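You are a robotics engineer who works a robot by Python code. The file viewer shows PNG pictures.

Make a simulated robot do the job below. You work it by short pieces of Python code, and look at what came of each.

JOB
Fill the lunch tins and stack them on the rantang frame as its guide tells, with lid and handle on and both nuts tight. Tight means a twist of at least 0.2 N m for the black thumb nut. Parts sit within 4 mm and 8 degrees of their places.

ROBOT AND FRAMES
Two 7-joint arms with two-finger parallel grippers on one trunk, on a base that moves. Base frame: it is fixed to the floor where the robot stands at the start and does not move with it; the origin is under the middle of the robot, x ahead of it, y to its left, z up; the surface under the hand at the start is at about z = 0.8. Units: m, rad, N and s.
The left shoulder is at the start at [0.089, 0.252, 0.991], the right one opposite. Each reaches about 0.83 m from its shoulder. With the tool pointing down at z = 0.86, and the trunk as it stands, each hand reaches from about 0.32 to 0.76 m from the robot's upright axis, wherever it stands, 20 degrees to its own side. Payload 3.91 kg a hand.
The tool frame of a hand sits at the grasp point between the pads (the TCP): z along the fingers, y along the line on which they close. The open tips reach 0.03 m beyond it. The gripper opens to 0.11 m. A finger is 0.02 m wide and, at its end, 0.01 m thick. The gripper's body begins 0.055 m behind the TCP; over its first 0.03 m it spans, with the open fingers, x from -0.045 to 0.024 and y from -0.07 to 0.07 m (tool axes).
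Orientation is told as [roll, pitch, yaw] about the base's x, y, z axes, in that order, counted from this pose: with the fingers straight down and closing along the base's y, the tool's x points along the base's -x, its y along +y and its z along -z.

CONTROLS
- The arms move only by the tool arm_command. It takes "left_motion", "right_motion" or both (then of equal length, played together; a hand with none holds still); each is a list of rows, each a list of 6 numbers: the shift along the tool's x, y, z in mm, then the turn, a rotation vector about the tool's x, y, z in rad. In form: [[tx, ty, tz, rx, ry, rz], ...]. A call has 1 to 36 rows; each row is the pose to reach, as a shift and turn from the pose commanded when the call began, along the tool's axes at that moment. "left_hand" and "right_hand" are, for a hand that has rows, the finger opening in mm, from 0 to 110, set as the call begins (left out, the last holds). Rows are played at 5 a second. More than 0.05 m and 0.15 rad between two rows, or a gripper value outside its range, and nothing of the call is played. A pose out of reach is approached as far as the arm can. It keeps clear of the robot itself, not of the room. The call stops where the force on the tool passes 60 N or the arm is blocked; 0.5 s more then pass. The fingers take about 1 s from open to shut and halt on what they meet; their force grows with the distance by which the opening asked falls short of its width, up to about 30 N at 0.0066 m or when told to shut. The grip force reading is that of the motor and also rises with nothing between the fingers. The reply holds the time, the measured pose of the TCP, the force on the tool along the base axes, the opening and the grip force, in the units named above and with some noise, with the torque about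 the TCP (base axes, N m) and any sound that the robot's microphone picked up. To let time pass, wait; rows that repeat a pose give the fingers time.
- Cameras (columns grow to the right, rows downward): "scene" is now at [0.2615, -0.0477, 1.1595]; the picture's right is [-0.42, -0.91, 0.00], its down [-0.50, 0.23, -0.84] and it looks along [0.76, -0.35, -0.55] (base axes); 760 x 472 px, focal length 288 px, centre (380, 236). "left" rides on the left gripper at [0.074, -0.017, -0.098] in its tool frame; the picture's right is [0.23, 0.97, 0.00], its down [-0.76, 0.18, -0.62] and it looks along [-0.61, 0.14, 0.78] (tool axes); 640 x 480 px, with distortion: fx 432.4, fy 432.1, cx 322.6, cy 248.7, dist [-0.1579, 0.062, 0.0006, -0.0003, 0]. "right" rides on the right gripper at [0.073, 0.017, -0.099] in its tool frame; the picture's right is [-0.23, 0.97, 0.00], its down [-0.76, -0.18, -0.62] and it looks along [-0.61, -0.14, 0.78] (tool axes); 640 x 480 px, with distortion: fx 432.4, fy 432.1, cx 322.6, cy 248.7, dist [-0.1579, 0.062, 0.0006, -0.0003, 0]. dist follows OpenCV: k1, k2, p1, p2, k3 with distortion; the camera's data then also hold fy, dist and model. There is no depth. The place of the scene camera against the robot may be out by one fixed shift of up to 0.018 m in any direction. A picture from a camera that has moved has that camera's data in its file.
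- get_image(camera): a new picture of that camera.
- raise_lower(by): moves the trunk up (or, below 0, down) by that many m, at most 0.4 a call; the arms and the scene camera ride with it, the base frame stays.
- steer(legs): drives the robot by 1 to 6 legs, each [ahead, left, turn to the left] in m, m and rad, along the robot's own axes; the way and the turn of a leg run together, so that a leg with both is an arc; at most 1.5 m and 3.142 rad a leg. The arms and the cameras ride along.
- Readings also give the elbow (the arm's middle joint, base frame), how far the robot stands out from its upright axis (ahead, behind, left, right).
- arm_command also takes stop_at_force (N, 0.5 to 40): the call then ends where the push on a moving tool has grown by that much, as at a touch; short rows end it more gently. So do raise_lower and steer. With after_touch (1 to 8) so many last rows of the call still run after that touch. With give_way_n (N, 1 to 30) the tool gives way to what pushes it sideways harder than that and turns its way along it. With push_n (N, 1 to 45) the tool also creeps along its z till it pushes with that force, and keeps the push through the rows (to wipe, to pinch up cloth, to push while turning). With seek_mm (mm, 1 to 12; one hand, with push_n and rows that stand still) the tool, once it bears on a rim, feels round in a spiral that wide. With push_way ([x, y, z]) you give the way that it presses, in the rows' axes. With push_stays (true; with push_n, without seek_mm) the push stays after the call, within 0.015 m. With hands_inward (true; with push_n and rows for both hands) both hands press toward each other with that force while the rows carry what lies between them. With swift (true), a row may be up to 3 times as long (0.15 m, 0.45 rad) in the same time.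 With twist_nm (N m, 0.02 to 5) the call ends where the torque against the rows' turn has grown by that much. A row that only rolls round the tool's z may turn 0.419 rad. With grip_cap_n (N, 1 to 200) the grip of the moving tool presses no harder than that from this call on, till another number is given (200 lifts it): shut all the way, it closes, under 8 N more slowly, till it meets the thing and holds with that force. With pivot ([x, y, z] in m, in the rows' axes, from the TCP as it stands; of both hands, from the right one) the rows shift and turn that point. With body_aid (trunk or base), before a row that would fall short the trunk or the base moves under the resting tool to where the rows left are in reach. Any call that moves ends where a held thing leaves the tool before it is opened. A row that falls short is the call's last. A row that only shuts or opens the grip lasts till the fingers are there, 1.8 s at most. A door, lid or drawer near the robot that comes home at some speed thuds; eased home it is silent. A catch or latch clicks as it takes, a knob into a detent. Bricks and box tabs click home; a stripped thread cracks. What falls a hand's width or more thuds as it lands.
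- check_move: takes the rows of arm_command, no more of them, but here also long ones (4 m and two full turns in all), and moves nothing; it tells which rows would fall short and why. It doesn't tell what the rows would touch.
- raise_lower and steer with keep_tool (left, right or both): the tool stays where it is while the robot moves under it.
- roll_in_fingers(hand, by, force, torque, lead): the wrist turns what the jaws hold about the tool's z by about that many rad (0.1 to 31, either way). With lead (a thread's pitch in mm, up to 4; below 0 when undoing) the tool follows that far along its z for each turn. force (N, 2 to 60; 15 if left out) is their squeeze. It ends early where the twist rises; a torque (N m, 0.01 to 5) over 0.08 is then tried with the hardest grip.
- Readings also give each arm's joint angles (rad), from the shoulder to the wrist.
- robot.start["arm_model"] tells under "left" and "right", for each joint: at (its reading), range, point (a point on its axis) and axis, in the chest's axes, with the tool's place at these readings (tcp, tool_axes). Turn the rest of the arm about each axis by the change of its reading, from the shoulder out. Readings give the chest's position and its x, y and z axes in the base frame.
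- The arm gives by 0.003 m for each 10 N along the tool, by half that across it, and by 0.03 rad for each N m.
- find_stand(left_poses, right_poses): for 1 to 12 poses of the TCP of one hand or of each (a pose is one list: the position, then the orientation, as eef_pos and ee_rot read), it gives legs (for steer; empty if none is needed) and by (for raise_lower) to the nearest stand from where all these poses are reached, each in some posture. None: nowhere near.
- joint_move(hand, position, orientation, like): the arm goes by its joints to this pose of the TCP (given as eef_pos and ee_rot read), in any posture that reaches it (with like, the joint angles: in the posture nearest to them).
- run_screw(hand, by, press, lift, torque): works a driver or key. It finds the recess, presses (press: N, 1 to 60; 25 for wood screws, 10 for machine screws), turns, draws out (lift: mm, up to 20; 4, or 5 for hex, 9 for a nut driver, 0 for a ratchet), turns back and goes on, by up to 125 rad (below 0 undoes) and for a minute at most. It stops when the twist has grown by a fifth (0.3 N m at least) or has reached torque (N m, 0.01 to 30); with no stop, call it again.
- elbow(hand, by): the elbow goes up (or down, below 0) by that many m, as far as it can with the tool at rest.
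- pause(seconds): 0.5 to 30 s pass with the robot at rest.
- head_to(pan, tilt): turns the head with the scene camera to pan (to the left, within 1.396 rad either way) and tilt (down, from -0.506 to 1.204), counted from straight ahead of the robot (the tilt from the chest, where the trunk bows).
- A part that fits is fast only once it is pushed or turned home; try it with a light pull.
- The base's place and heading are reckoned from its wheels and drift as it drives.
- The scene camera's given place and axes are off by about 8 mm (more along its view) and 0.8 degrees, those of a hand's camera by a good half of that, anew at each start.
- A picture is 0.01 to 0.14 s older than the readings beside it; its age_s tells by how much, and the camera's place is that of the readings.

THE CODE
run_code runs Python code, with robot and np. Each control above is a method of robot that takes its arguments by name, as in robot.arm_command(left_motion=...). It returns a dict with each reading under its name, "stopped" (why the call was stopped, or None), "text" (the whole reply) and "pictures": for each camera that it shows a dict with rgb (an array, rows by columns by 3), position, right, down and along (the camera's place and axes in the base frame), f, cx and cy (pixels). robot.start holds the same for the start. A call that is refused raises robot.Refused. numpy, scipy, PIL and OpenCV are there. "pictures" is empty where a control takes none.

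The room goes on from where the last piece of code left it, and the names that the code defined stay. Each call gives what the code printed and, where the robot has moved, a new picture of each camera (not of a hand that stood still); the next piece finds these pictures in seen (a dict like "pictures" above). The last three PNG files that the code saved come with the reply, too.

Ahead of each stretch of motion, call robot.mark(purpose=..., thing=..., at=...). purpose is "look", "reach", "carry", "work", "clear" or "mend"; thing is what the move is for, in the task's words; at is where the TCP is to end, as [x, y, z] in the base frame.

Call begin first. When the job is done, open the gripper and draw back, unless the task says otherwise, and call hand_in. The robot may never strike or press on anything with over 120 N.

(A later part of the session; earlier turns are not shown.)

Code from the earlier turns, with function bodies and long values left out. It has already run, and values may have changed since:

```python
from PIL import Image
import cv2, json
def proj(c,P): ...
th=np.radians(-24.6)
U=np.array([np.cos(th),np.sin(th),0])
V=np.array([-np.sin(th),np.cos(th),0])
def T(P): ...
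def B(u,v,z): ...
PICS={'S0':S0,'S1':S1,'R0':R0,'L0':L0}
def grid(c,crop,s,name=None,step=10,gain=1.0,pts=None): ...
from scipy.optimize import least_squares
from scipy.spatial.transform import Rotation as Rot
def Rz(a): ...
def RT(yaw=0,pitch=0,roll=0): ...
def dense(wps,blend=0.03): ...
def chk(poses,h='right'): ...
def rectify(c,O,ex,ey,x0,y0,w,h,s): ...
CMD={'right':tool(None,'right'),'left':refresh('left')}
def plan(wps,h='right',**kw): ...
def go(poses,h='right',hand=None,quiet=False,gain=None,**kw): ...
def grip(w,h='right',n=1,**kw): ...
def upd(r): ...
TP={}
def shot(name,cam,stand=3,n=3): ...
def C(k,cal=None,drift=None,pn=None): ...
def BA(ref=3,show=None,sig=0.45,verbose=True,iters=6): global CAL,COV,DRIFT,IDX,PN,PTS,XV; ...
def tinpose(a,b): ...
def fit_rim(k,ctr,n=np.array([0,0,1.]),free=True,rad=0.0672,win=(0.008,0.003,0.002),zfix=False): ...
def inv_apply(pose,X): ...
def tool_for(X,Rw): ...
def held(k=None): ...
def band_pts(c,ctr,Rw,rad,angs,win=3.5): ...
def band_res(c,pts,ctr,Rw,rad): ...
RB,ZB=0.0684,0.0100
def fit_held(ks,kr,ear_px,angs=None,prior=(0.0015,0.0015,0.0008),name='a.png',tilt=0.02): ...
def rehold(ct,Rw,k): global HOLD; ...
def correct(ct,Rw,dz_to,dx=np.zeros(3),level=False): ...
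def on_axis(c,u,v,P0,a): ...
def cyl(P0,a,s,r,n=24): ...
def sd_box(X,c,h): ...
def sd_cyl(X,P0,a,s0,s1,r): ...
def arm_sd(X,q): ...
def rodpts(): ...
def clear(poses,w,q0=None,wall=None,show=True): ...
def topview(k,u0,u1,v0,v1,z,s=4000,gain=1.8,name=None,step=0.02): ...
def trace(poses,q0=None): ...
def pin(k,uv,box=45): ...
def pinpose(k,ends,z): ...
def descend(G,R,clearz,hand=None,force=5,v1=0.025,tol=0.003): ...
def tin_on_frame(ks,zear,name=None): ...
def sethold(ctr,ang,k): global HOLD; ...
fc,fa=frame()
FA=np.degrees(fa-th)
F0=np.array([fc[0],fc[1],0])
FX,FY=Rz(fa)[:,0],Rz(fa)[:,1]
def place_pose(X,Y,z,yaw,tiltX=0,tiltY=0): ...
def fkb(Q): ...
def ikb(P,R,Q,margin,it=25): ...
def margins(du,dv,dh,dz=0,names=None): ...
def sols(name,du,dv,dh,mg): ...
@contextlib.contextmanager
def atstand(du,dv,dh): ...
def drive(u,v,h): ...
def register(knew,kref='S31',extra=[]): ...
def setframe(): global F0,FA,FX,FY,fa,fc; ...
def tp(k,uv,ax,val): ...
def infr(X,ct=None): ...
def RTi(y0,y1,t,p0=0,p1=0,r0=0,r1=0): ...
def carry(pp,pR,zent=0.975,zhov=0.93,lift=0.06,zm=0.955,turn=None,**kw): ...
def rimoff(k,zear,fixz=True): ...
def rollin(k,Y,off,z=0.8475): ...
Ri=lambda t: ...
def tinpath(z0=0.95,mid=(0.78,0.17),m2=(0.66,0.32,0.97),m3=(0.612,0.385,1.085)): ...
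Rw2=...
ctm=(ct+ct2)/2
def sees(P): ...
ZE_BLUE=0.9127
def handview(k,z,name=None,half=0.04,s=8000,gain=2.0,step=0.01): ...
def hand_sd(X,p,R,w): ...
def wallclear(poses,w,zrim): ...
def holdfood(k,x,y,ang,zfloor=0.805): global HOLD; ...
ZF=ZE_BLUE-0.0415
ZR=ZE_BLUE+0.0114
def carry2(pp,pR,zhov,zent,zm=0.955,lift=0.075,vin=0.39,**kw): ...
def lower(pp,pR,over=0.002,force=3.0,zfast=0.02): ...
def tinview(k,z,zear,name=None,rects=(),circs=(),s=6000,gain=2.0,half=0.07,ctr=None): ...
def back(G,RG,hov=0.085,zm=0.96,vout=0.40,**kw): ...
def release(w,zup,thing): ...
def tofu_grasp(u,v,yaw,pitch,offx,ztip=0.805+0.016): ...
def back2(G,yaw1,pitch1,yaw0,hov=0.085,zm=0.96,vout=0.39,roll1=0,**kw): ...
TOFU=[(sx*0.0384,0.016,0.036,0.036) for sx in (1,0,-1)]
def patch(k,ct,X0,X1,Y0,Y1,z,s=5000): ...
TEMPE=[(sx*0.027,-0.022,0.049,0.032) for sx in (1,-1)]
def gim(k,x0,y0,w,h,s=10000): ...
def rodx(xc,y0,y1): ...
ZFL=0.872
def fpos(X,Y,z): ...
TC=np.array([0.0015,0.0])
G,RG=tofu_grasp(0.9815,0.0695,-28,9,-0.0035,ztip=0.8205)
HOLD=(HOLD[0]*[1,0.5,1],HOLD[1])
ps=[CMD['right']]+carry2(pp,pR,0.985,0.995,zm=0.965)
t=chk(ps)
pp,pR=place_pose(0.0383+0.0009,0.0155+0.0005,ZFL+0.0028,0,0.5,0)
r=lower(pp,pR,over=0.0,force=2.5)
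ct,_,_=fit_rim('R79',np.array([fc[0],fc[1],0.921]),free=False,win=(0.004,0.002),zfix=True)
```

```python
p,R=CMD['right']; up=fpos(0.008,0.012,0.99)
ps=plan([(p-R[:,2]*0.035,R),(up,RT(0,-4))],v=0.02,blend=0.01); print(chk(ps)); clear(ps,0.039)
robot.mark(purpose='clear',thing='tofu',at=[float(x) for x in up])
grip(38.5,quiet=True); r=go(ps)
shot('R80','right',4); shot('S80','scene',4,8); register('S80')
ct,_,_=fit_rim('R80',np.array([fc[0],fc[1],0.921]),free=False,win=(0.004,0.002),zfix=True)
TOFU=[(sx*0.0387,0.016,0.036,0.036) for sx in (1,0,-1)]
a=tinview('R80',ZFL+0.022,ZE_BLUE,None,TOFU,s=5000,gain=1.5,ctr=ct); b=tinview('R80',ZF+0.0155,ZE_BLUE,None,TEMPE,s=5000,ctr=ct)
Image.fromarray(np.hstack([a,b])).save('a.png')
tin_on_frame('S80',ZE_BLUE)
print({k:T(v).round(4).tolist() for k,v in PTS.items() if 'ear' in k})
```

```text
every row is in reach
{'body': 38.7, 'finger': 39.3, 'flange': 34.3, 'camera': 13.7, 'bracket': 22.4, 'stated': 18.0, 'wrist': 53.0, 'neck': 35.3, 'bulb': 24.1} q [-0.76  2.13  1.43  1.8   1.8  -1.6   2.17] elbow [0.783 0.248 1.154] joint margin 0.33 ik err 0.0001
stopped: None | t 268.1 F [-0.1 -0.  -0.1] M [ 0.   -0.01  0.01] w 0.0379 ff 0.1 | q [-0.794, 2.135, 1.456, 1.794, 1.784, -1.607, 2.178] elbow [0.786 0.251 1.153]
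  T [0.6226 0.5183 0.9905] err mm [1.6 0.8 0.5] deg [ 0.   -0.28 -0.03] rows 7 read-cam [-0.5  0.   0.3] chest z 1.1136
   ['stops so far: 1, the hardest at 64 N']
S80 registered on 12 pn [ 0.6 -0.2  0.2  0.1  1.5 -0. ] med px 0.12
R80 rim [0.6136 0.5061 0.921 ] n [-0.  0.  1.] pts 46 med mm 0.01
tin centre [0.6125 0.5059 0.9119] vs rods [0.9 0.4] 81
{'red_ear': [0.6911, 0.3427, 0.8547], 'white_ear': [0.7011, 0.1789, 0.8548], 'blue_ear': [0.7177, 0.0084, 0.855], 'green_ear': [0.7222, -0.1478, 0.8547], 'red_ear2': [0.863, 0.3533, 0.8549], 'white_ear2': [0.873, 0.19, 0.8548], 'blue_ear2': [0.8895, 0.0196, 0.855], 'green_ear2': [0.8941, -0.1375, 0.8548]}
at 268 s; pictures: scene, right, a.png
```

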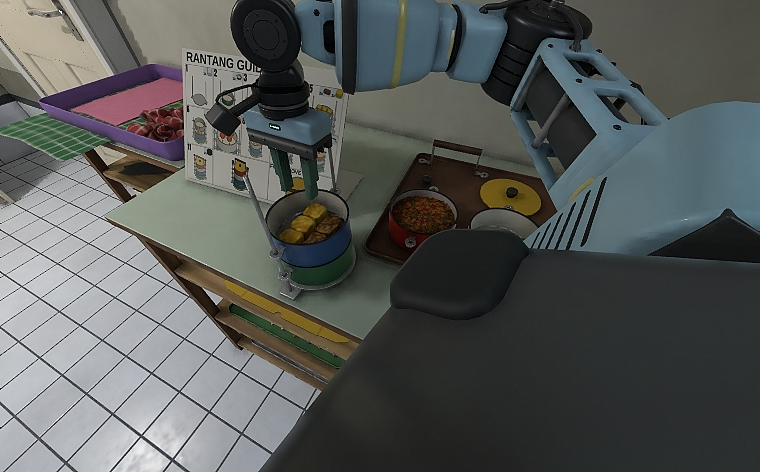

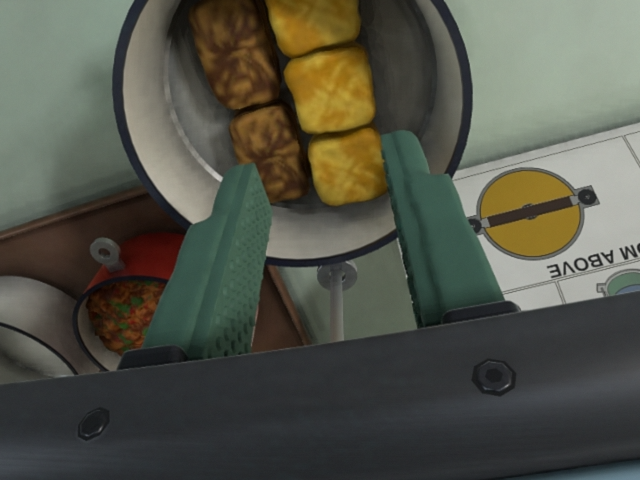

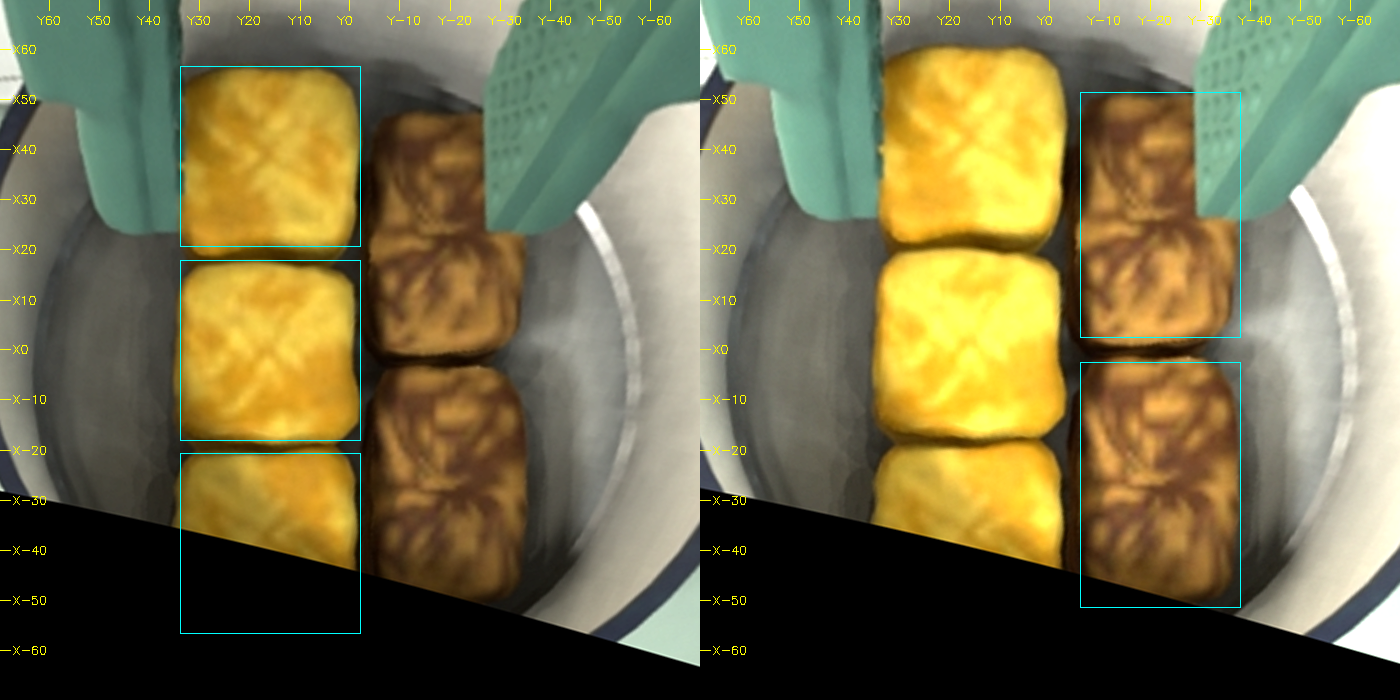

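```python
wc,wa=tinpose('white_ear','white_ear2'); print(T(wc),wa)
def tin_grasp(c,ang,z=0.8625,rad=0.0672):
    R=RT(ang); g=c-rad*R[:,1]; return np.array([g[0],g[1],z]),R
G,RG=tin_grasp(wc,wa); H=G+[0,0,0.065]
ps=plan([(B(0.625,0.40,0.985),RT(0)),(B(0.72,0.28,0.96),RT(2)),(H+[0,0,0.012]+0.012*V,RG),(H,RG)],blend=0.025)
t=chk(ps+plan([(G,RG)],start=ps[-1])); print(len(ps),t); clear(ps,0.036)
if t.startswith('every'):
    robot.mark(purpose='reach',thing='white tin',at=[float(x) for x in G])
    r=go(ps,hand=32,grip_cap_n=200)
    shot('R81','right',4)
    ct,n,pts=fit_rim('R81',wc+[0,0,0.0078],free=False,zfix=True,win=(0.005,0.002))
    c=C('R81'); grid(c,(0,0,640,400),2,'a.png',gain=1.3,step=40,pts=list(pts)+list(proj(c,np.array([PTS['white_ear'],PTS['white_ear2']]))))
```

```text
[0.7871 0.1844 0.8548] 3.683466699729363
14 every row is in reach
{'body': 44.5, 'finger': 57.0, 'flange': 41.4, 'camera': 27.7, 'bracket': 42.9, 'stated': 23.5, 'wrist': 85.4, 'neck': 79.2, 'bulb': 69.0} q [-0.72  0.7   1.54  2.35  1.52 -1.88  1.23] elbow [ 0.684 -0.157  1.026] joint margin 0.11 ik err 0.0002
stopped: None | t 271.3 F [ 0.7 -0.8 -0.6] M [-0.    0.01 -0.01] w 0.0321 ff 0.0 | q [-0.831, 0.705, 1.571, 2.344, 1.557, -1.789, 1.234] elbow [ 0.678 -0.164  1.052]
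  T [0.7919 0.1175 0.9267] err mm [ 0.5  0.1 -0.8] deg [ 0.31  0.25 -0.16] rows 14 read-cam [ 0.2 -0.2  1. ] chest z 1.1111
   ['stops so far: 1, the hardest at 64 N']
R81 rim [0.7875 0.1849 0.8626] n [0. 0. 1.] pts 36 med mm 0.05
at 271 s; pictures: scene, right, a.png
```

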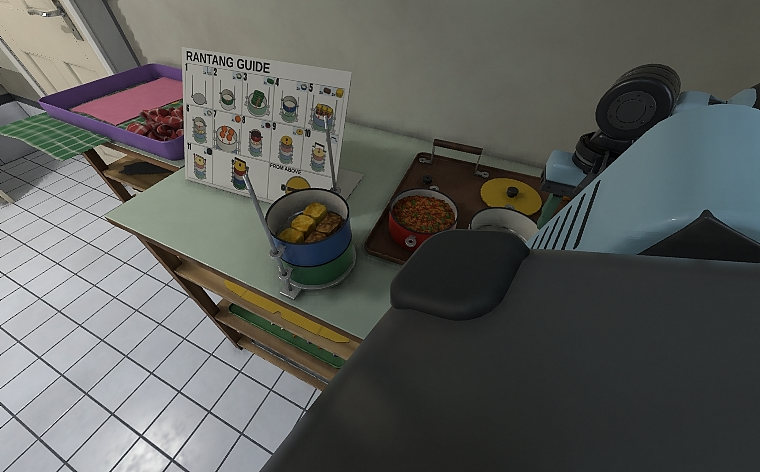

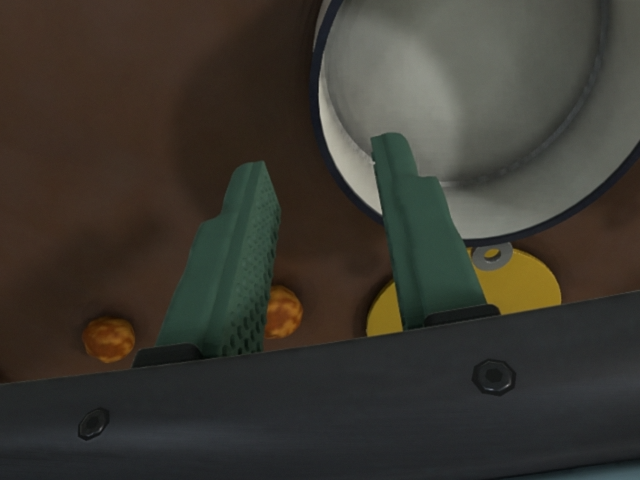

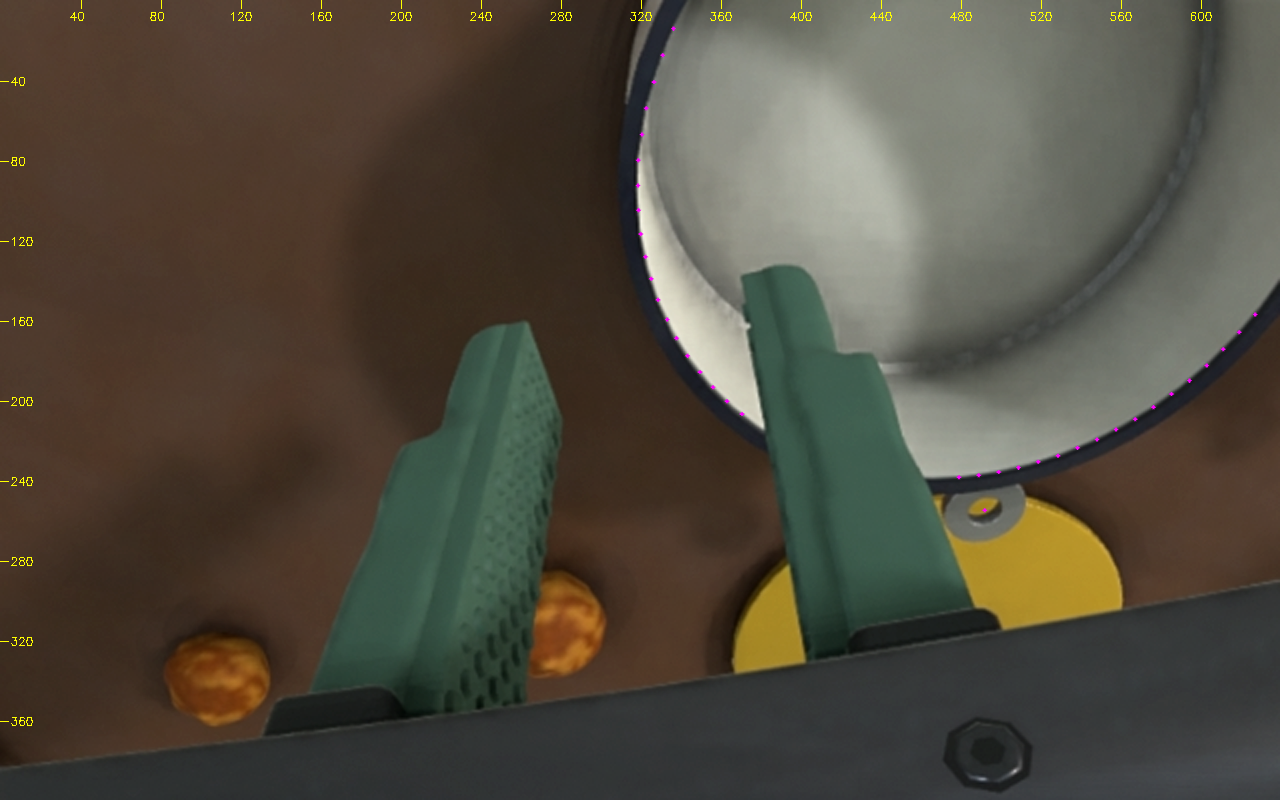

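```python
wc2=np.array([ct[0],ct[1],wc[2]])
G,RG=tin_grasp(wc2,wa)
r=descend(G,RG,0.04,force=4)
if r is not None and not r['stopped']:
    r=grip(0,grip_cap_n=200)
    shot('R82','right',4)
    print(T(TP['R82'][0]),(1000*inv_apply(TP['R82'],wc2)).round(1))
    Image.fromarray(np.hstack([PICS['R46']['rgb'],PICS['R82']['rgb']])).save('a.png')
```

```text
stopped: None | t 274.2 F [0.2 0.2 0.2] M [-0.01 -0.   -0.01] w 0.0321 ff 0.1 | q [-0.81, 0.681, 1.332, 2.328, 1.377, -1.641, 1.206] elbow [ 0.675 -0.168  1.035]
  T [0.7928 0.1189 0.862 ] err mm [ 0.9  1.1 -0.5] deg [-0.09  0.08  0.19] rows 8 read-cam [-0.1 -0.8  0.3] chest z 1.111
   ['stops so far: 1, the hardest at 64 N']
stopped: None | t 274.9 F [-0.4  0.4 -1. ] M [ 0.04 -0.02  0.06] w 0.0046 ff 30.4 | q [-0.81, 0.679, 1.332, 2.328, 1.377, -1.641, 1.204] elbow [ 0.673 -0.166  1.038]
  T [0.7927 0.1188 0.862 ] err mm [ 0.5  0.6 -0.3] deg [0.01 0.07 0.14] rows 1 read-cam [-0.1 -0.7  0.3] chest z 1.1111
   ['stops so far: 1, the hardest at 64 N']
[0.7927 0.1188 0.862 ] [ 0.6 66.3  7.2]
at 275 s; pictures: scene, right, a.png
```

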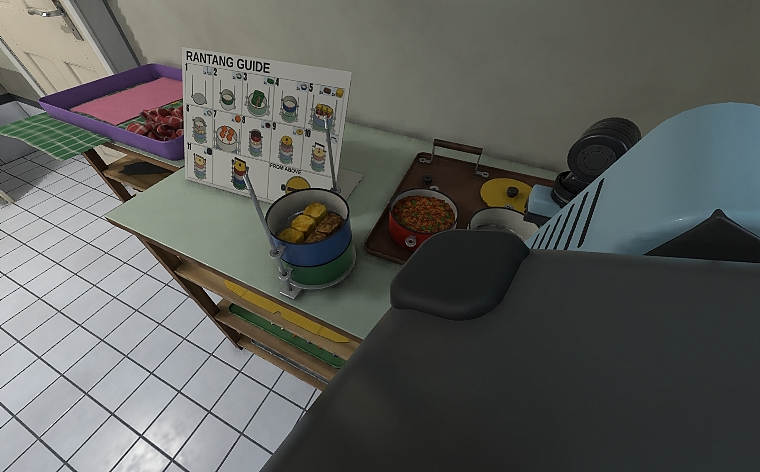

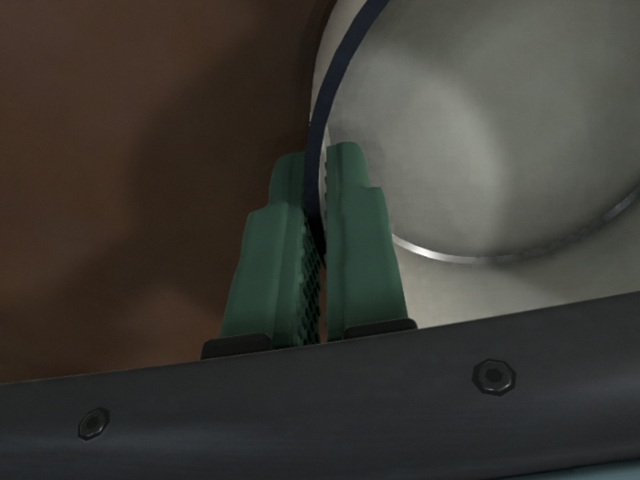

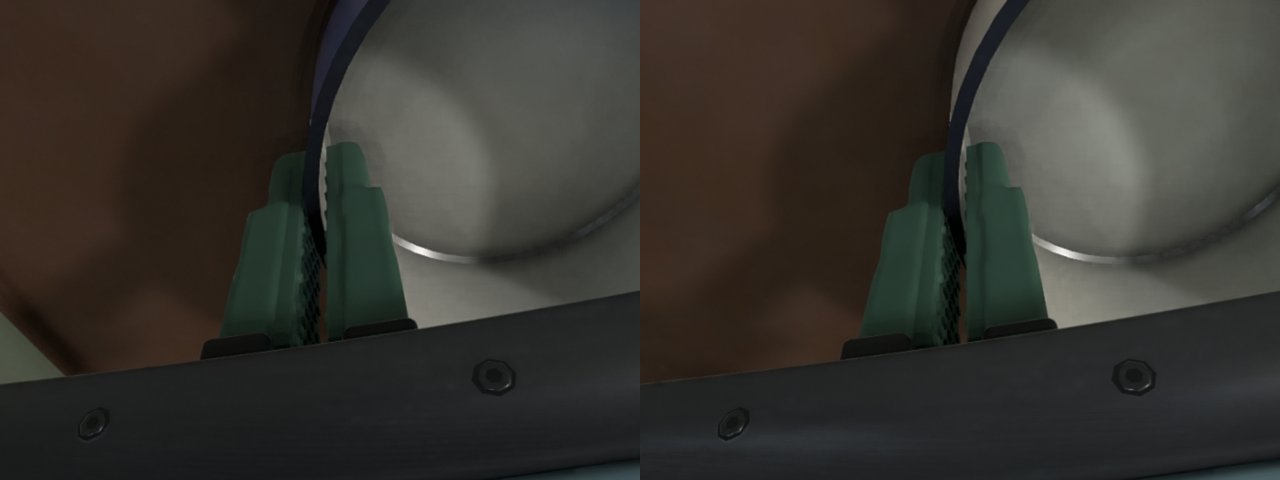

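```python
rehold(ctm,Rw2,'R47'); HOLD_TIN=HOLD; print(HOLD[0]*1000)
hp,hR=tool_for(fc+[0,0,0.0095],Rz(fa))
def tinclear(ps,ztop,others=()):
    out={}
    for p_,R_ in ps:
        c_=p_+R_@HOLD[0]; Rw_=R_@HOLD[1]; zb=c_[2]-0.050
        def d(ctr,zt): 
            dr=np.linalg.norm((c_-ctr)[:2])-0.139; dz=zb-zt; return max(dr,dz) if min(dr,dz)<0 else np.hypot(dr,dz)
        out['stack']=min(out.get('stack',9),d(fc,ztop))
        for o in others: out['other']=min(out.get('other',9),d(o,0.8665))
        X=rodpts(); Y=(X-c_)@Rw_
        out['rod_body']=min(out.get('rod_body',9),(sd_cyl(Y,np.zeros(3),np.array([0,0,1.]),-0.05,0.0114,0.0695)).min()-0.003)
        out['rod_ear']=min(out.get('rod_ear',9),min(sd_box(Y,np.array([s*0.083,0,-0.0015]),np.array([0.014,0.01,0.0015])).min() for s in (1,-1)))
    print({k:round(1000*float(v),1) for k,v in out.items()})
p,R=CMD['right']
ps=plan([(np.array([p[0],p[1],0.945]),R),(B(0.72,0.25,0.985),RT(2)),(B(0.635,0.335,1.03),hR),(B(0.613,0.385,1.085),hR),(hp+[0,0,0.005],hR),(hp,hR)],blend=0.02,v=0.035)
print(len(ps),chk(ps)); rc,ra=tinpose('red_ear','red_ear2')
Pd,Rd=dense([CMD['right']]+ps,0); tinclear(list(zip(Pd[::3],Rd.as_matrix()[::3])),ZR,[rc])
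for q_,(a_,b_) in zip(trace(ps),ps): print(T(a_),q_.round(2))
```

```text
[ 2.2692 67.1361  8.1889]
17 every row is in reach
{'stack': 31.0, 'other': 21.0, 'rod_body': 13.7, 'rod_ear': 7.8}
[0.7922 0.1182 0.8741] [-0.81  0.68  1.38  2.34  1.41 -1.67  1.21]
[0.7922 0.1182 0.8978] [-0.82  0.69  1.46  2.34  1.47 -1.73  1.22]
[0.7919 0.1188 0.9315] [-0.83  0.71  1.59  2.34  1.56 -1.81  1.24]
[0.7802 0.1401 0.9516] [-0.83  0.79  1.65  2.37  1.63 -1.85  1.35]
[0.7645 0.1687 0.9603] [-0.83  0.89  1.66  2.4   1.67 -1.85  1.5 ]
[0.7489 0.1973 0.969 ] [-0.83  1.    1.67  2.42  1.71 -1.85  1.64]
[0.7332 0.2259 0.9777] [-0.83  1.12  1.69  2.43  1.75 -1.85  1.77]
[0.7158 0.2531 0.9872] [-0.84  1.24  1.7   2.42  1.78 -1.85  1.9 ]
[0.6939 0.2761 0.9988] [-0.83  1.36  1.73  2.42  1.83 -1.85  2.04]
[0.6716 0.2984 1.0106] [-0.82  1.48  1.75  2.41  1.87 -1.85  2.18]
[0.6492 0.3208 1.0225] [-0.81  1.61  1.77  2.39  1.9  -1.85  2.3 ]
[0.6315 0.3435 1.0396] [-0.79  1.73  1.78  2.34  1.93 -1.87  2.39]
[0.6217 0.3653 1.0633] [-0.76  1.83  1.8   2.25  1.97 -1.91  2.42]
[0.6138 0.3913 1.0822] [-0.74  1.93  1.81  2.16  1.97 -1.93  2.44]
[0.613  0.4164 1.082 ] [-0.76  1.99  1.79  2.08  1.93 -1.93  2.41]
[0.613  0.4331 1.0797] [-0.77  2.03  1.78  2.03  1.9  -1.92  2.39]
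[0.613  0.4383 1.0749] [-0.78  2.03  1.77  2.02  1.88 -1.91  2.38]
at 275 s; pictures: scene
```

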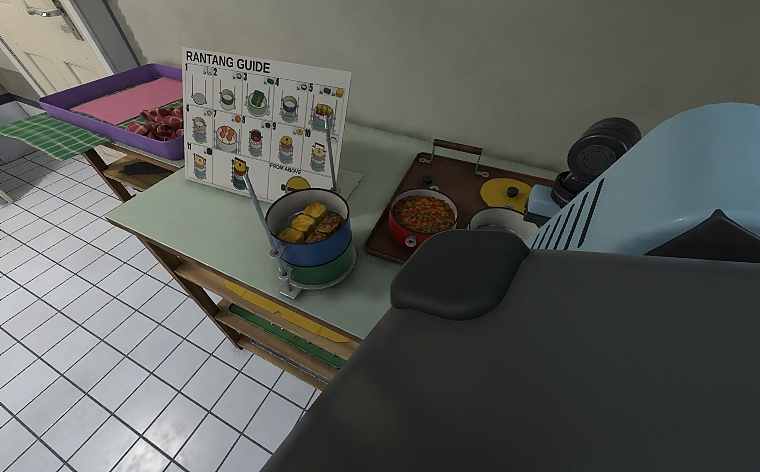

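```python
robot.mark(purpose='carry',thing='white tin',at=[float(x) for x in hp-[0,0,0.099]])
r=go(ps)
shot('R83','right',4); shot('S83','scene',4,8); register('S83'); c=C('S83')
hc,hRw=held('R83'); print(T(hc),proj(c,hc-0.086*hRw[:,0]))
grid(c,(224,146,260,182),24,'b.png',gain=1.3,step=2,pts=[proj(c,PTS['Rf_top'])[0],proj(c,hc-0.086*hRw[:,0])[0]])
```

```text
stopped: None | t 278.7 F [ 1.   0.5 -1.4] M [-0.12  0.01  0.  ] w 0.0046 ff 30.3 | q [-0.553, 2.032, 1.491, 2.018, 1.93, -1.806, 2.34] elbow [0.795 0.206 1.182]
  T [0.6129 0.439  1.0746] err mm [-0.2  0.7 -0.2] deg [-0.08 -0.19  0.16] rows 17 read-cam [ 0.1 -0.4  0.2] chest z 1.1109
   ['stops so far: 1, the hardest at 64 N']
S83 registered on 13 pn [ 0.5 -0.   0.4  0.2  1.5 -0.3] med px 0.15
[0.6113 0.5062 1.0665] [[241.3104 166.9668]]
at 279 s; pictures: scene, right, b.png
```

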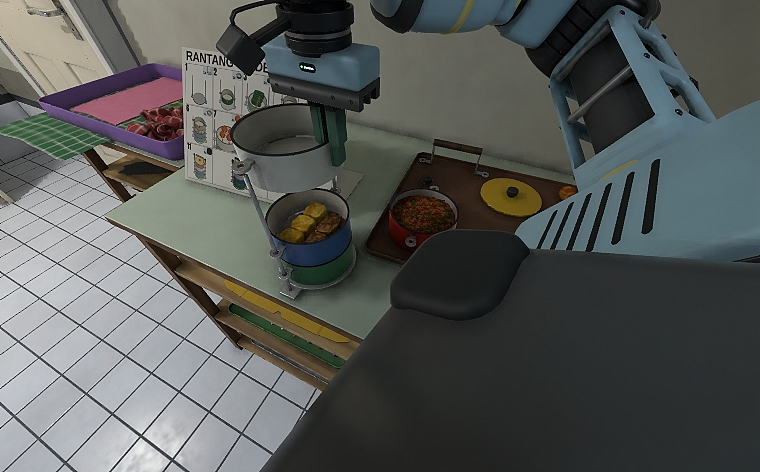

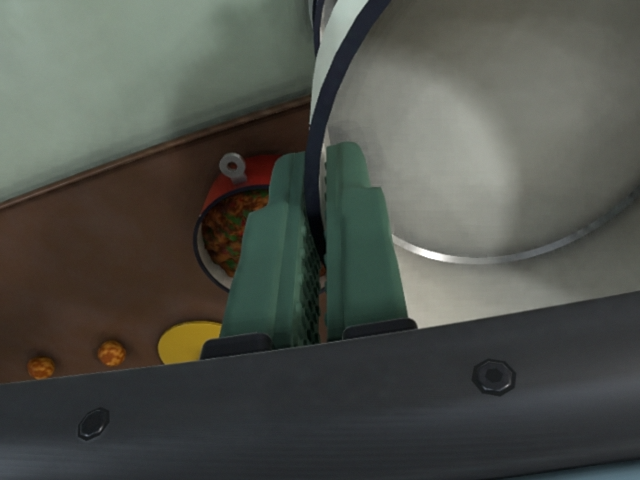

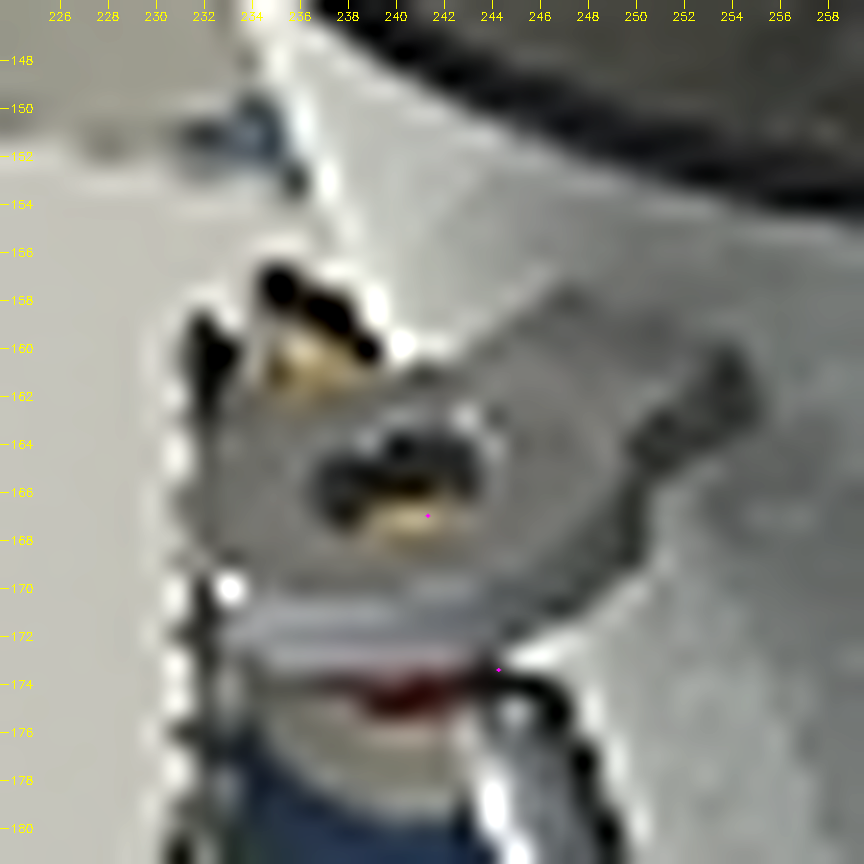

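```python
ct,Rw=fit_held('S83','R83',np.array([240.5,165.7]),angs=np.arange(30,250,5),name=None,prior=(0.0008,0.0008,0.0006),tilt=0.006)
pc,Rc=correct(ct,Rw,0.005,level=True); print(T(pc-CMD['right'][0])*1000,T(pc), np.degrees(T(Rot.from_matrix(Rc@CMD['right'][1].T).as_rotvec())))
```

```text
shift mm [ 0.7 -0.1  0.3] rot deg [ 0.03 -0.03 -1.26] pts 44 res 0.05 [-0.01  0.38] tilt [-0.004  0.001  1.   ]
front ear-rod [0.5 2.3 9. ] back [ 0.2 -1.   9.9]
[ 0.9526 -0.5894 -4.5273] [0.6139 0.438  1.0703] [0.0523 0.2288 1.0979]
at 279 s; pictures: none, as the robot has not moved
```

```python
_=fit_held('S48','R48',np.array([241.0,162.4]),angs=np.arange(30,250,5),name=None,prior=(0.0008,0.0008,0.0006),tilt=0.006)
def earview(ks,ct,Rw):
    im=rectify(C(ks),ct-0.062*Rw[:,0]+0.022*Rw[:,1],-Rw[:,1],-Rw[:,0],0,0,0.044,0.044,12000)
    im=np.clip(im*1.4,0,255).astype(np.uint8).copy()
    for r_ in (0.00425,0.0098): cv2.circle(im,(264,288),int(r_*12000),(255,0,255),1)
    return im
hc,hRw=held('R83')
Image.fromarray(np.hstack([earview('S48',*_),earview('S83',ct,Rw),earview('S83',ct,hRw)])).save('a.png')
```

```text
shift mm [ 0.5 -0.   0.4] rot deg [ 0.    0.06 -0.08] pts 44 res 0.06 [-0.    0.03] tilt [ 0.0013 -0.0041  1.    ]
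front ear-rod [0.2 0.3 6.8] back [-0.1 -0.7  6.8]
at 279 s; pictures: a.png
```

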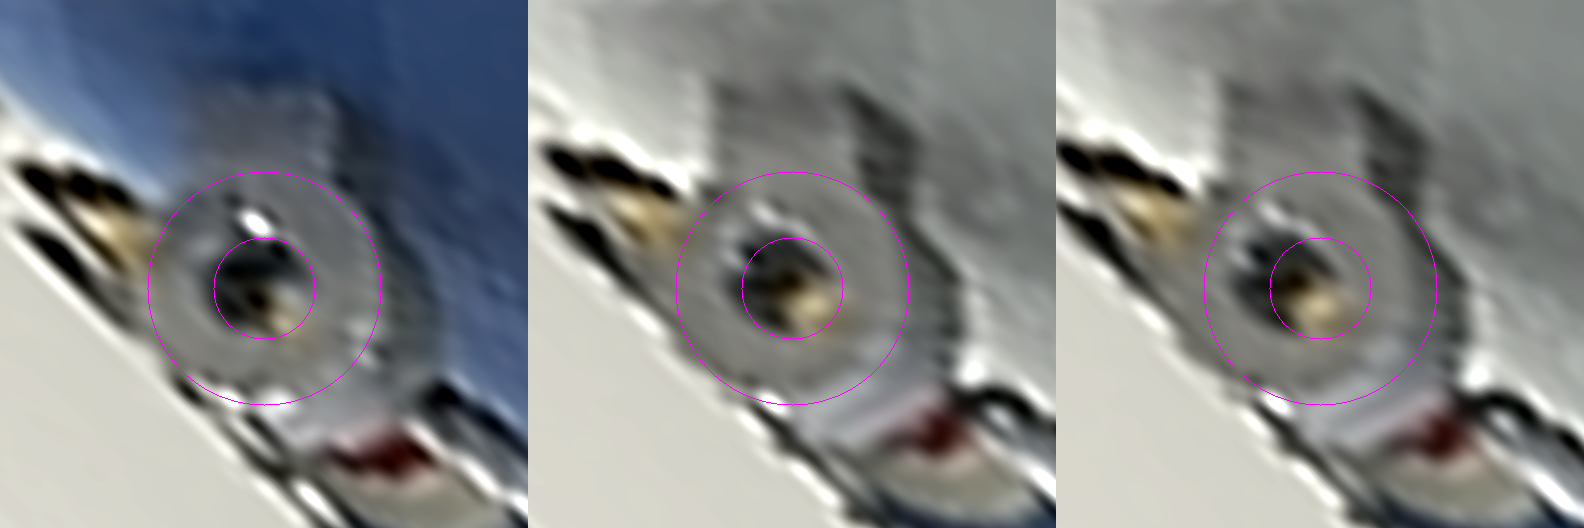

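```python
Rw_=Rz(np.radians(0.2))@Rw
rehold(ct,Rw_,'R83')
pc,Rc=correct(ct,Rw_,0.005,level=True)
go(plan([(pc,Rc)],v=0.004),gain=0)
p,R=CMD['right']
r=go(plan([(p-[0,0,0.02],R)],v=0.003),stop_at_force=4,gain=0)
shot('S84','scene',4,4); c=C('S84')
grid(c,(220,90,360,200),7,'a.png',gain=1.6)
```

```text
stopped: None | t 279.9 F [-0.9 -0.9 -1.1] M [-0.12  0.01  0.  ] w 0.0046 ff 29.7 | q [-0.559, 2.021, 1.485, 2.032, 1.925, -1.794, 2.323] elbow [0.797 0.203 1.182]
  T [0.6136 0.4374 1.0686] err mm [-0.1 -0.6 -1.6] deg [-0.02 -0.16  0.24] rows 4 read-cam [-0.1 -0.3  0.2] chest z 1.111
   ['stops so far: 1, the hardest at 64 N']
stopped: None | t 282.2 F [ 0.1  1.2 -1.4] M [-0.08 -0.02 -0.05] w 0.0046 ff 30.0 | q [-0.581, 2.004, 1.456, 2.061, 1.892, -1.751, 2.325] elbow [0.798 0.199 1.172]
  T [0.6129 0.4378 1.0492] err mm [-0.7 -0.2 -1.1] deg [ 0.05 -0.18  0.16] rows 10 read-cam [-0.4  0.4  0.8] chest z 1.111
   ['stops so far: 1, the hardest at 64 N']
at 282 s; pictures: scene, right, a.png
```

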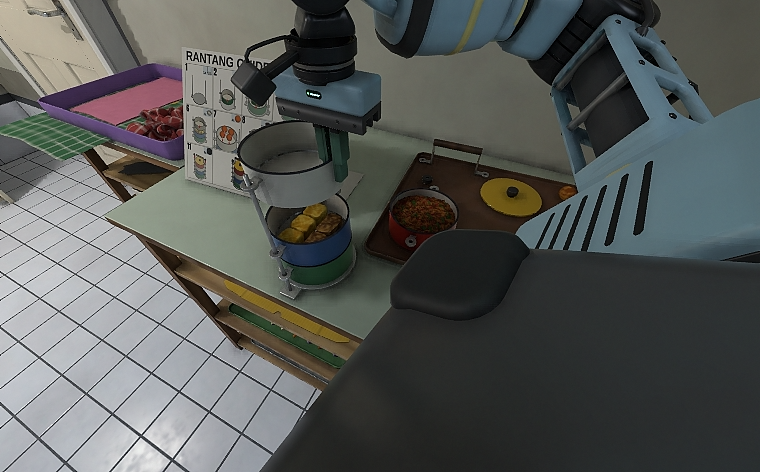

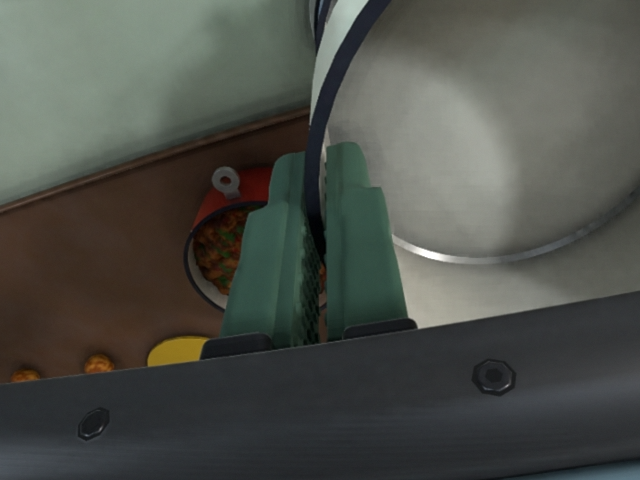

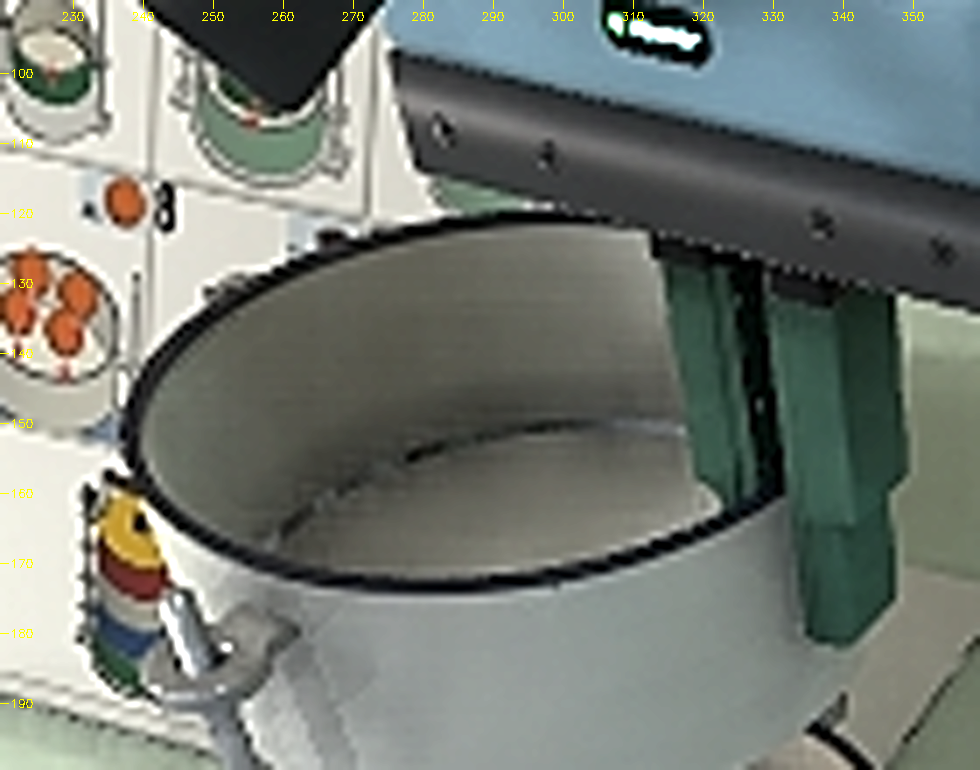

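```python
p,R=CMD['right']
pa=np.array([p[0],p[1],0.985])-0.0005*U; pb=np.array([pa[0],pa[1],0.967])
ps=plan([(pa,R)],v=0.005,ease=(0.6,1))+plan([(pb,R)],v=0.002,start=(pa,R),ease=(1,1))
r=go(ps,stop_at_force=5,gain=0)
shot('R85','right',4); print(T(held('R85')[0]))
shot('S85','scene',4,6); register('S85'); grid(C('S85'),(240,140,380,300),6,'a.png',gain=1.8)
ZE_W=0.9672; ZFW=ZE_W-0.0407; ZRW=ZE_W+0.0114
HOLD_W=HOLD
def patty_pose(X,Y,yaw,pitch,ztip):
    R=RT(FA+yaw,pitch); tip=F0+X*FX+Y*FY+[0,0,ztip]; return tip-0.03*R[:,2],R
for (X,Y,yaw,sg) in [(24,24,45,1),(-24,-24,45,-1),(-24,24,135,1),(24,-24,135,-1)]:
    for pit in [6,12]:
        pp,pR=patty_pose(X/1000,Y/1000,yaw,sg*pit,ZFW+0.006)
        print(X,Y,yaw,sg*pit,'wall',wallclear([(pp,pR)],0.042,ZRW),end=' ')
        clear([(pp+[0,0,dz],pR) for dz in np.arange(0.07,-0.001,-0.01)],0.042,q0=[-0.7,2.1,1.3,1.9,1.7,-1.6,2.3-np.radians(yaw)])
```

```text
stopped: stopped in row 22 (right hand): the force on the tool changed by as much as was asked; the commanded pose now lies on the row's line, as far along as the tool got | t 287.2 F [0.5 0.2 0.4] M [-0.1   0.04 -0.01] w 0.0046 ff 30.1 | q [-0.714, 1.965, 1.377, 2.14, 1.742, -1.6, 2.337] elbow [0.807 0.196 1.148]
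  T [0.6119 0.4368 0.9748] err mm [-1.3 -1.2  7.8] deg [ 0.13 -0.12  0.16] rows 24 read-cam [-0.3  0.2 -0.1] chest z 1.1132
   ['stops so far: 1, the hardest at 64 N']
[0.6098 0.5039 0.9672]
S85 registered on 11 pn [ 0.1 -0.   0.2  0.   1.7 -0.3] med px 0.14
24 24 45 6 wall 9.8 {'body': 9.6, 'finger': 29.2, 'flange': 33.9, 'camera': 21.4, 'bracket': 31.6, 'stated': -11.1, 'wrist': 75.2, 'neck': 61.5, 'bulb': 51.5} q [-0.74  2.15  1.3   1.85  1.63 -1.51  1.44] elbow [0.781 0.251 1.16 ] joint margin 0.36 ik err 0.0001
24 24 45 12 wall 10.6 {'body': 18.5, 'finger': 31.3, 'flange': 42.4, 'camera': 24.1, 'bracket': 32.9, 'stated': -2.3, 'wrist': 69.6, 'neck': 70.1, 'bulb': 58.9} q [-0.72  2.14  1.29  1.93  1.53 -1.5   1.52] elbow [0.783 0.247 1.162] joint margin 0.38 ik err 0.0001
-24 -24 45 -6 wall 9.8 {'body': 9.6, 'finger': 29.2, 'flange': 33.8, 'camera': 37.9, 'bracket': 47.0, 'stated': 9.0, 'wrist': 72.9, 'neck': 71.4, 'bulb': 59.3} q [-0.75  2.13  1.33  1.93  1.84 -1.54  1.5 ] elbow [0.784 0.247 1.158] joint margin 0.33 ik err 0.0001
-24 -24 45 -12 wall 10.6 {'body': 18.5, 'finger': 31.3, 'flange': 42.3, 'camera': 33.4, 'bracket': 45.2, 'stated': 18.2, 'wrist': 60.5, 'neck': 57.6, 'bulb': 47.5} q [-0.77  2.15  1.33  1.85  1.93 -1.56  1.43] elbow [0.782 0.251 1.155] joint margin 0.31 ik err 0.0001
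-24 24 135 6 wall 9.8 {'body': 9.6, 'finger': 29.2, 'flange': 33.8, 'camera': 57.3, 'bracket': 66.6, 'stated': -11.0, 'wrist': 73.5, 'neck': 66.5, 'bulb': 51.6} q [-0.77  2.17  1.34  1.87  1.74 -1.43 -0.09] elbow [0.778 0.258 1.157] joint margin 0.37 ik err 0.0001
-24 24 135 12 wall 10.6 {'body': 18.5, 'finger': 31.3, 'flange': 42.3, 'camera': 54.9, 'bracket': 63.0, 'stated': -2.3, 'wrist': 62.9, 'neck': 61.7, 'bulb': 56.3} q [-0.78  2.1   1.36  1.91  1.73 -1.34 -0.11] elbow [0.789 0.239 1.15 ] joint margin 0.37 ik err 0.0001
24 -24 135 -6 wall 9.8 {'body': 9.6, 'finger': 29.2, 'flange': 33.9, 'camera': 63.6, 'bracket': 66.5, 'stated': 9.0, 'wrist': 67.7, 'neck': 65.7, 'bulb': 60.7} q [-0.72  2.11  1.29  1.91  1.73 -1.63 -0.11] elbow [0.787 0.239 1.161] joint margin 0.24 ik err 0.0001
24 -24 135 -12 wall 10.6 {'body': 18.5, 'finger': 31.3, 'flange': 42.4, 'camera': 61.8, 'bracket': 69.3, 'stated': 18.2, 'wrist': 69.9, 'neck': 65.9, 'bulb': 51.9} q [-0.72  2.18  1.27  1.87  1.73 -1.7  -0.09] elbow [0.776 0.259 1.166] joint margin 0.17 ik err 0.0001
at 287 s; pictures: scene, right, a.png
```

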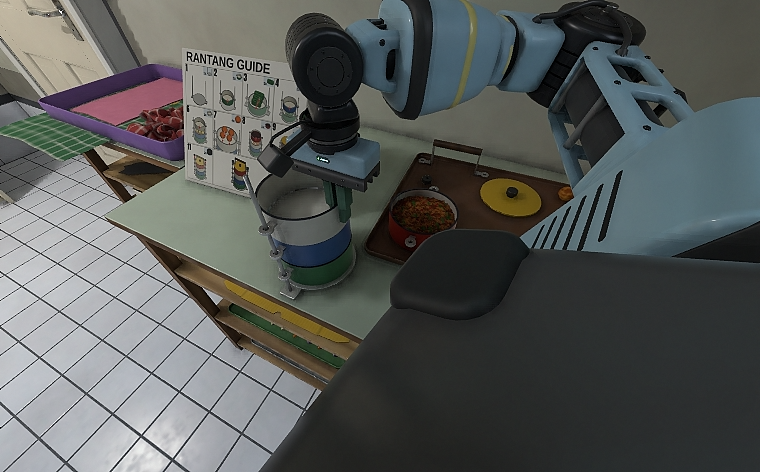

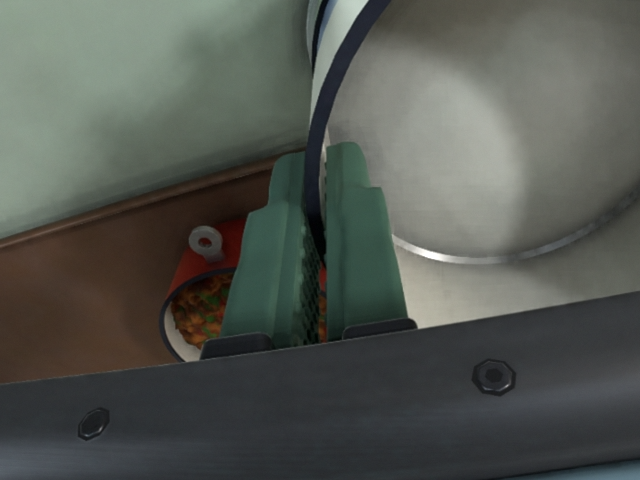

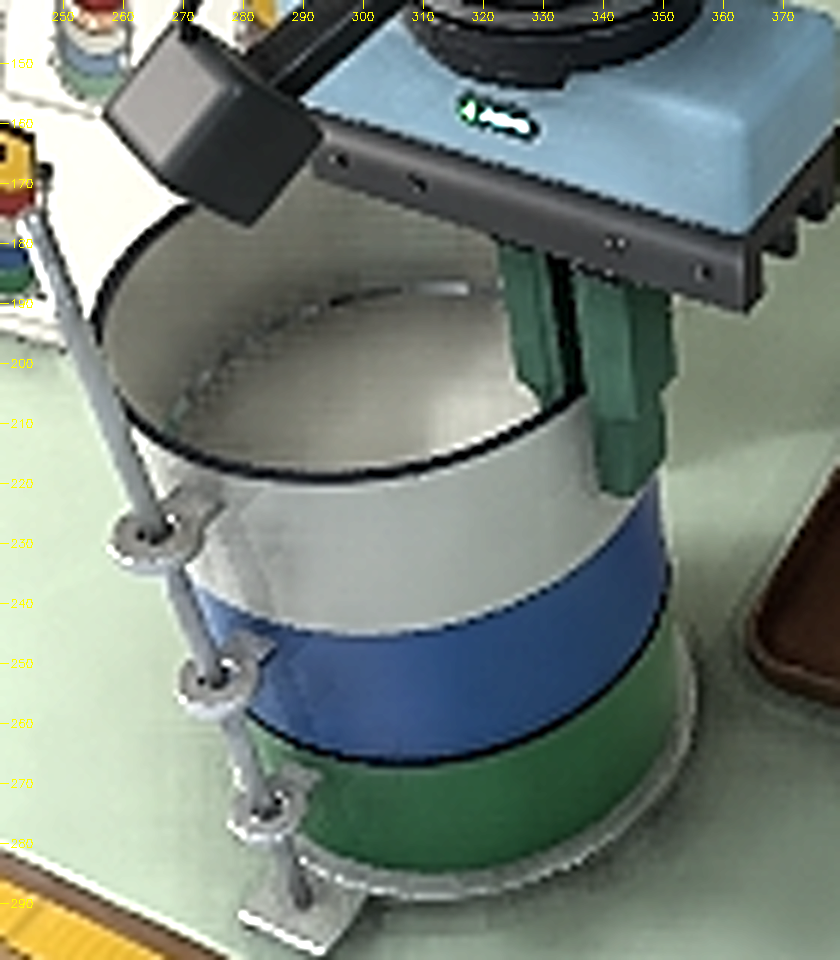

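```python
c=C('S85'); x=np.array([fc[0],fc[1],ZE_W+ZB]); Rw=Rz(fa)
for w_ in [3.5,2]:
    pts=band_pts(c,x,Rw,RB,np.arange(95,250,4),win=w_)
    s=least_squares(lambda y:np.concatenate([band_res(c,pts,y,Rw,RB)/0.3,[(y[2]-ZE_W-ZB)/0.0005]]),x,loss='cauchy',x_scale=0.001); x=s.x
print(T(x-[0,0,ZB]),(1000*T(x-fc)[:2]).round(1),len(pts))
rodF=PTS['Rf_top']; rodB=PTS['Rb_top']
def earv(ks,z,P=None):
    P=rodF if P is None else P
    O_=np.array([P[0],P[1],z])+0.022*FX+0.022*FY
    im=np.clip(rectify(C(ks),O_,-FY,-FX,0,0,0.044,0.044,10000)*1.5,0,255).astype(np.uint8).copy()
    for r_ in (0.003,0.0098): cv2.circle(im,(220,220),int(r_*10000),(255,0,255),1)
    return im
Image.fromarray(np.hstack([earv('S85',z) for z in (0.8585,ZE_BLUE,ZE_W)])).save('a.png')
```

```text
[0.6103 0.5048 0.9673] [-1.2 -0.7] 36
at 287 s; pictures: a.png
```

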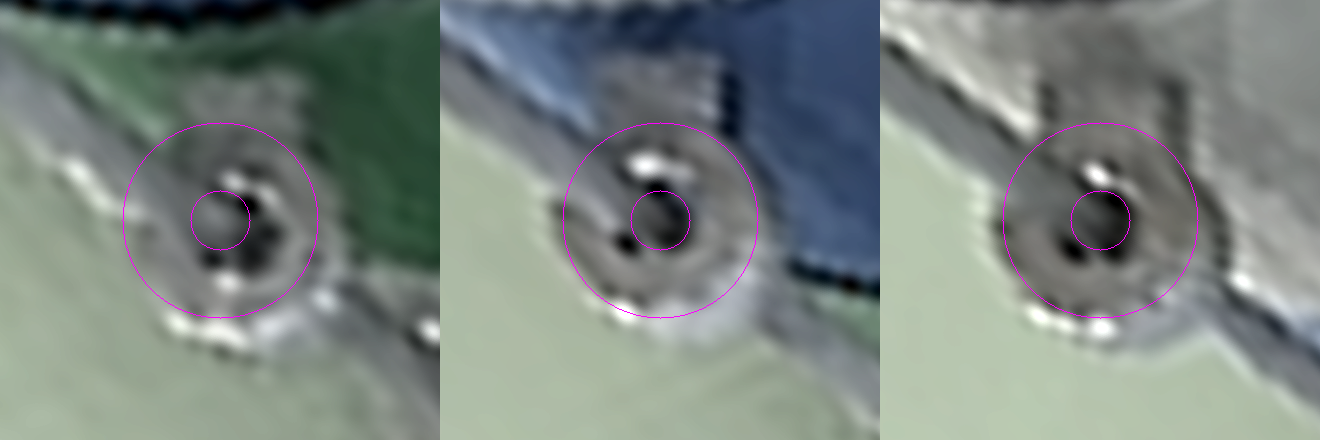

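```python
p,R=CMD['right']
go([(p+0.0014*U+0.0008*V,R)],stop_at_force=4,gain=0)
p,R=CMD['right']; up=np.array([p[0],p[1],1.022])
def patty_grasp(u,v,yaw,pitch,ztip=0.811):
    R=RT(yaw,pitch); h=Rz(th+np.radians(yaw))[:,0]
    mid=B(u,v,0.8185); tip=mid+R[:,2]*(0.8185-ztip)/(-R[2,2])
    return tip-0.03*R[:,2],R
G,RG=patty_grasp(1.037,0.068,10,13); H=G-RG[:,2]*0.085
ps=plan([(up,R),(B(0.64,0.385,1.025),RT(1)),(B(0.73,0.29,0.985),RT(4,4)),(B(0.88,0.15,0.95),RT(8,10)),(H+[0,0,0.012]+0.012*V-0.015*U,RG),(H,RG)],blend=0.02)
t=chk(ps+plan([(G,RG)],start=ps[-1])); print(len(ps),t); clear(ps,0.046)
if t.startswith('every'):
    robot.mark(purpose='clear',thing='white tin',at=[float(x) for x in up])
    grip(46,quiet=True)
    robot.mark(purpose='reach',thing='patty',at=[float(x) for x in G])
    r=go(ps)
    shot('R86','right',4); shot('S86','scene',4,6); register('S86'); tin_on_frame('S86',ZE_W)
    topview('R86',0.98,1.10,0.0,0.13,0.8185,s=6000,gain=1.5,name='a.png',step=0.01)
    ims=[topview(k,0.99,1.11,-0.24,-0.12,0.8185,s=4000,gain=1.8) for k in ['R71','R72','R35']]
    Image.fromarray(np.hstack(ims)).save('b.png')
```

```text
stopped: None | t 287.7 F [-0.5 -1.   0.6] M [-0.12  0.09  0.01] w 0.0046 ff 29.5 | q [-0.714, 1.967, 1.377, 2.133, 1.744, -1.6, 2.33] elbow [0.807 0.196 1.148]
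  T [0.6132 0.4386 0.9749] err mm [-1.4 -0.2 -0.2] deg [ 0.02 -0.03  0.17] rows 1 read-cam [-1.  -0.2  0.1] chest z 1.1132
   ['stops so far: 1, the hardest at 64 N']
18 every row is in reach
{'body': 57.1, 'finger': 72.9, 'flange': 73.5, 'camera': 36.3, 'bracket': 55.6, 'stated': 35.3, 'wrist': 100.6, 'neck': 110.1, 'bulb': 110.3} q [-0.64  0.88  1.53  1.61  1.2  -1.67  0.52] elbow [ 0.728 -0.115  1.027] joint margin 0.07 ik err 0.0002
stopped: None | t 292.5 F [ 0.8 -0.6  0. ] M [ 0.01 -0.04 -0.01] w 0.0462 ff 0.1 | q [-0.737, 0.881, 1.534, 1.616, 1.258, -1.6, 0.539] elbow [ 0.728 -0.123  1.044]
  T [1.012  0.0629 0.9227] err mm [-1.2 -0.9 -0.3] deg [ 0.06  0.29 -0.03] rows 18 read-cam [ 0.1 -0.7  0.8] chest z 1.1164
   ['stops so far: 1, the hardest at 64 N']
S86 registered on 5 pn [ 0.3 -0.1  0.5 -0.3  1.5  0.6] med px 0.08
tin centre [0.6114 0.5066 0.9671] vs rods [-0.1  1.1] 90
at 292 s; pictures: scene, right, a.png, b.png
```

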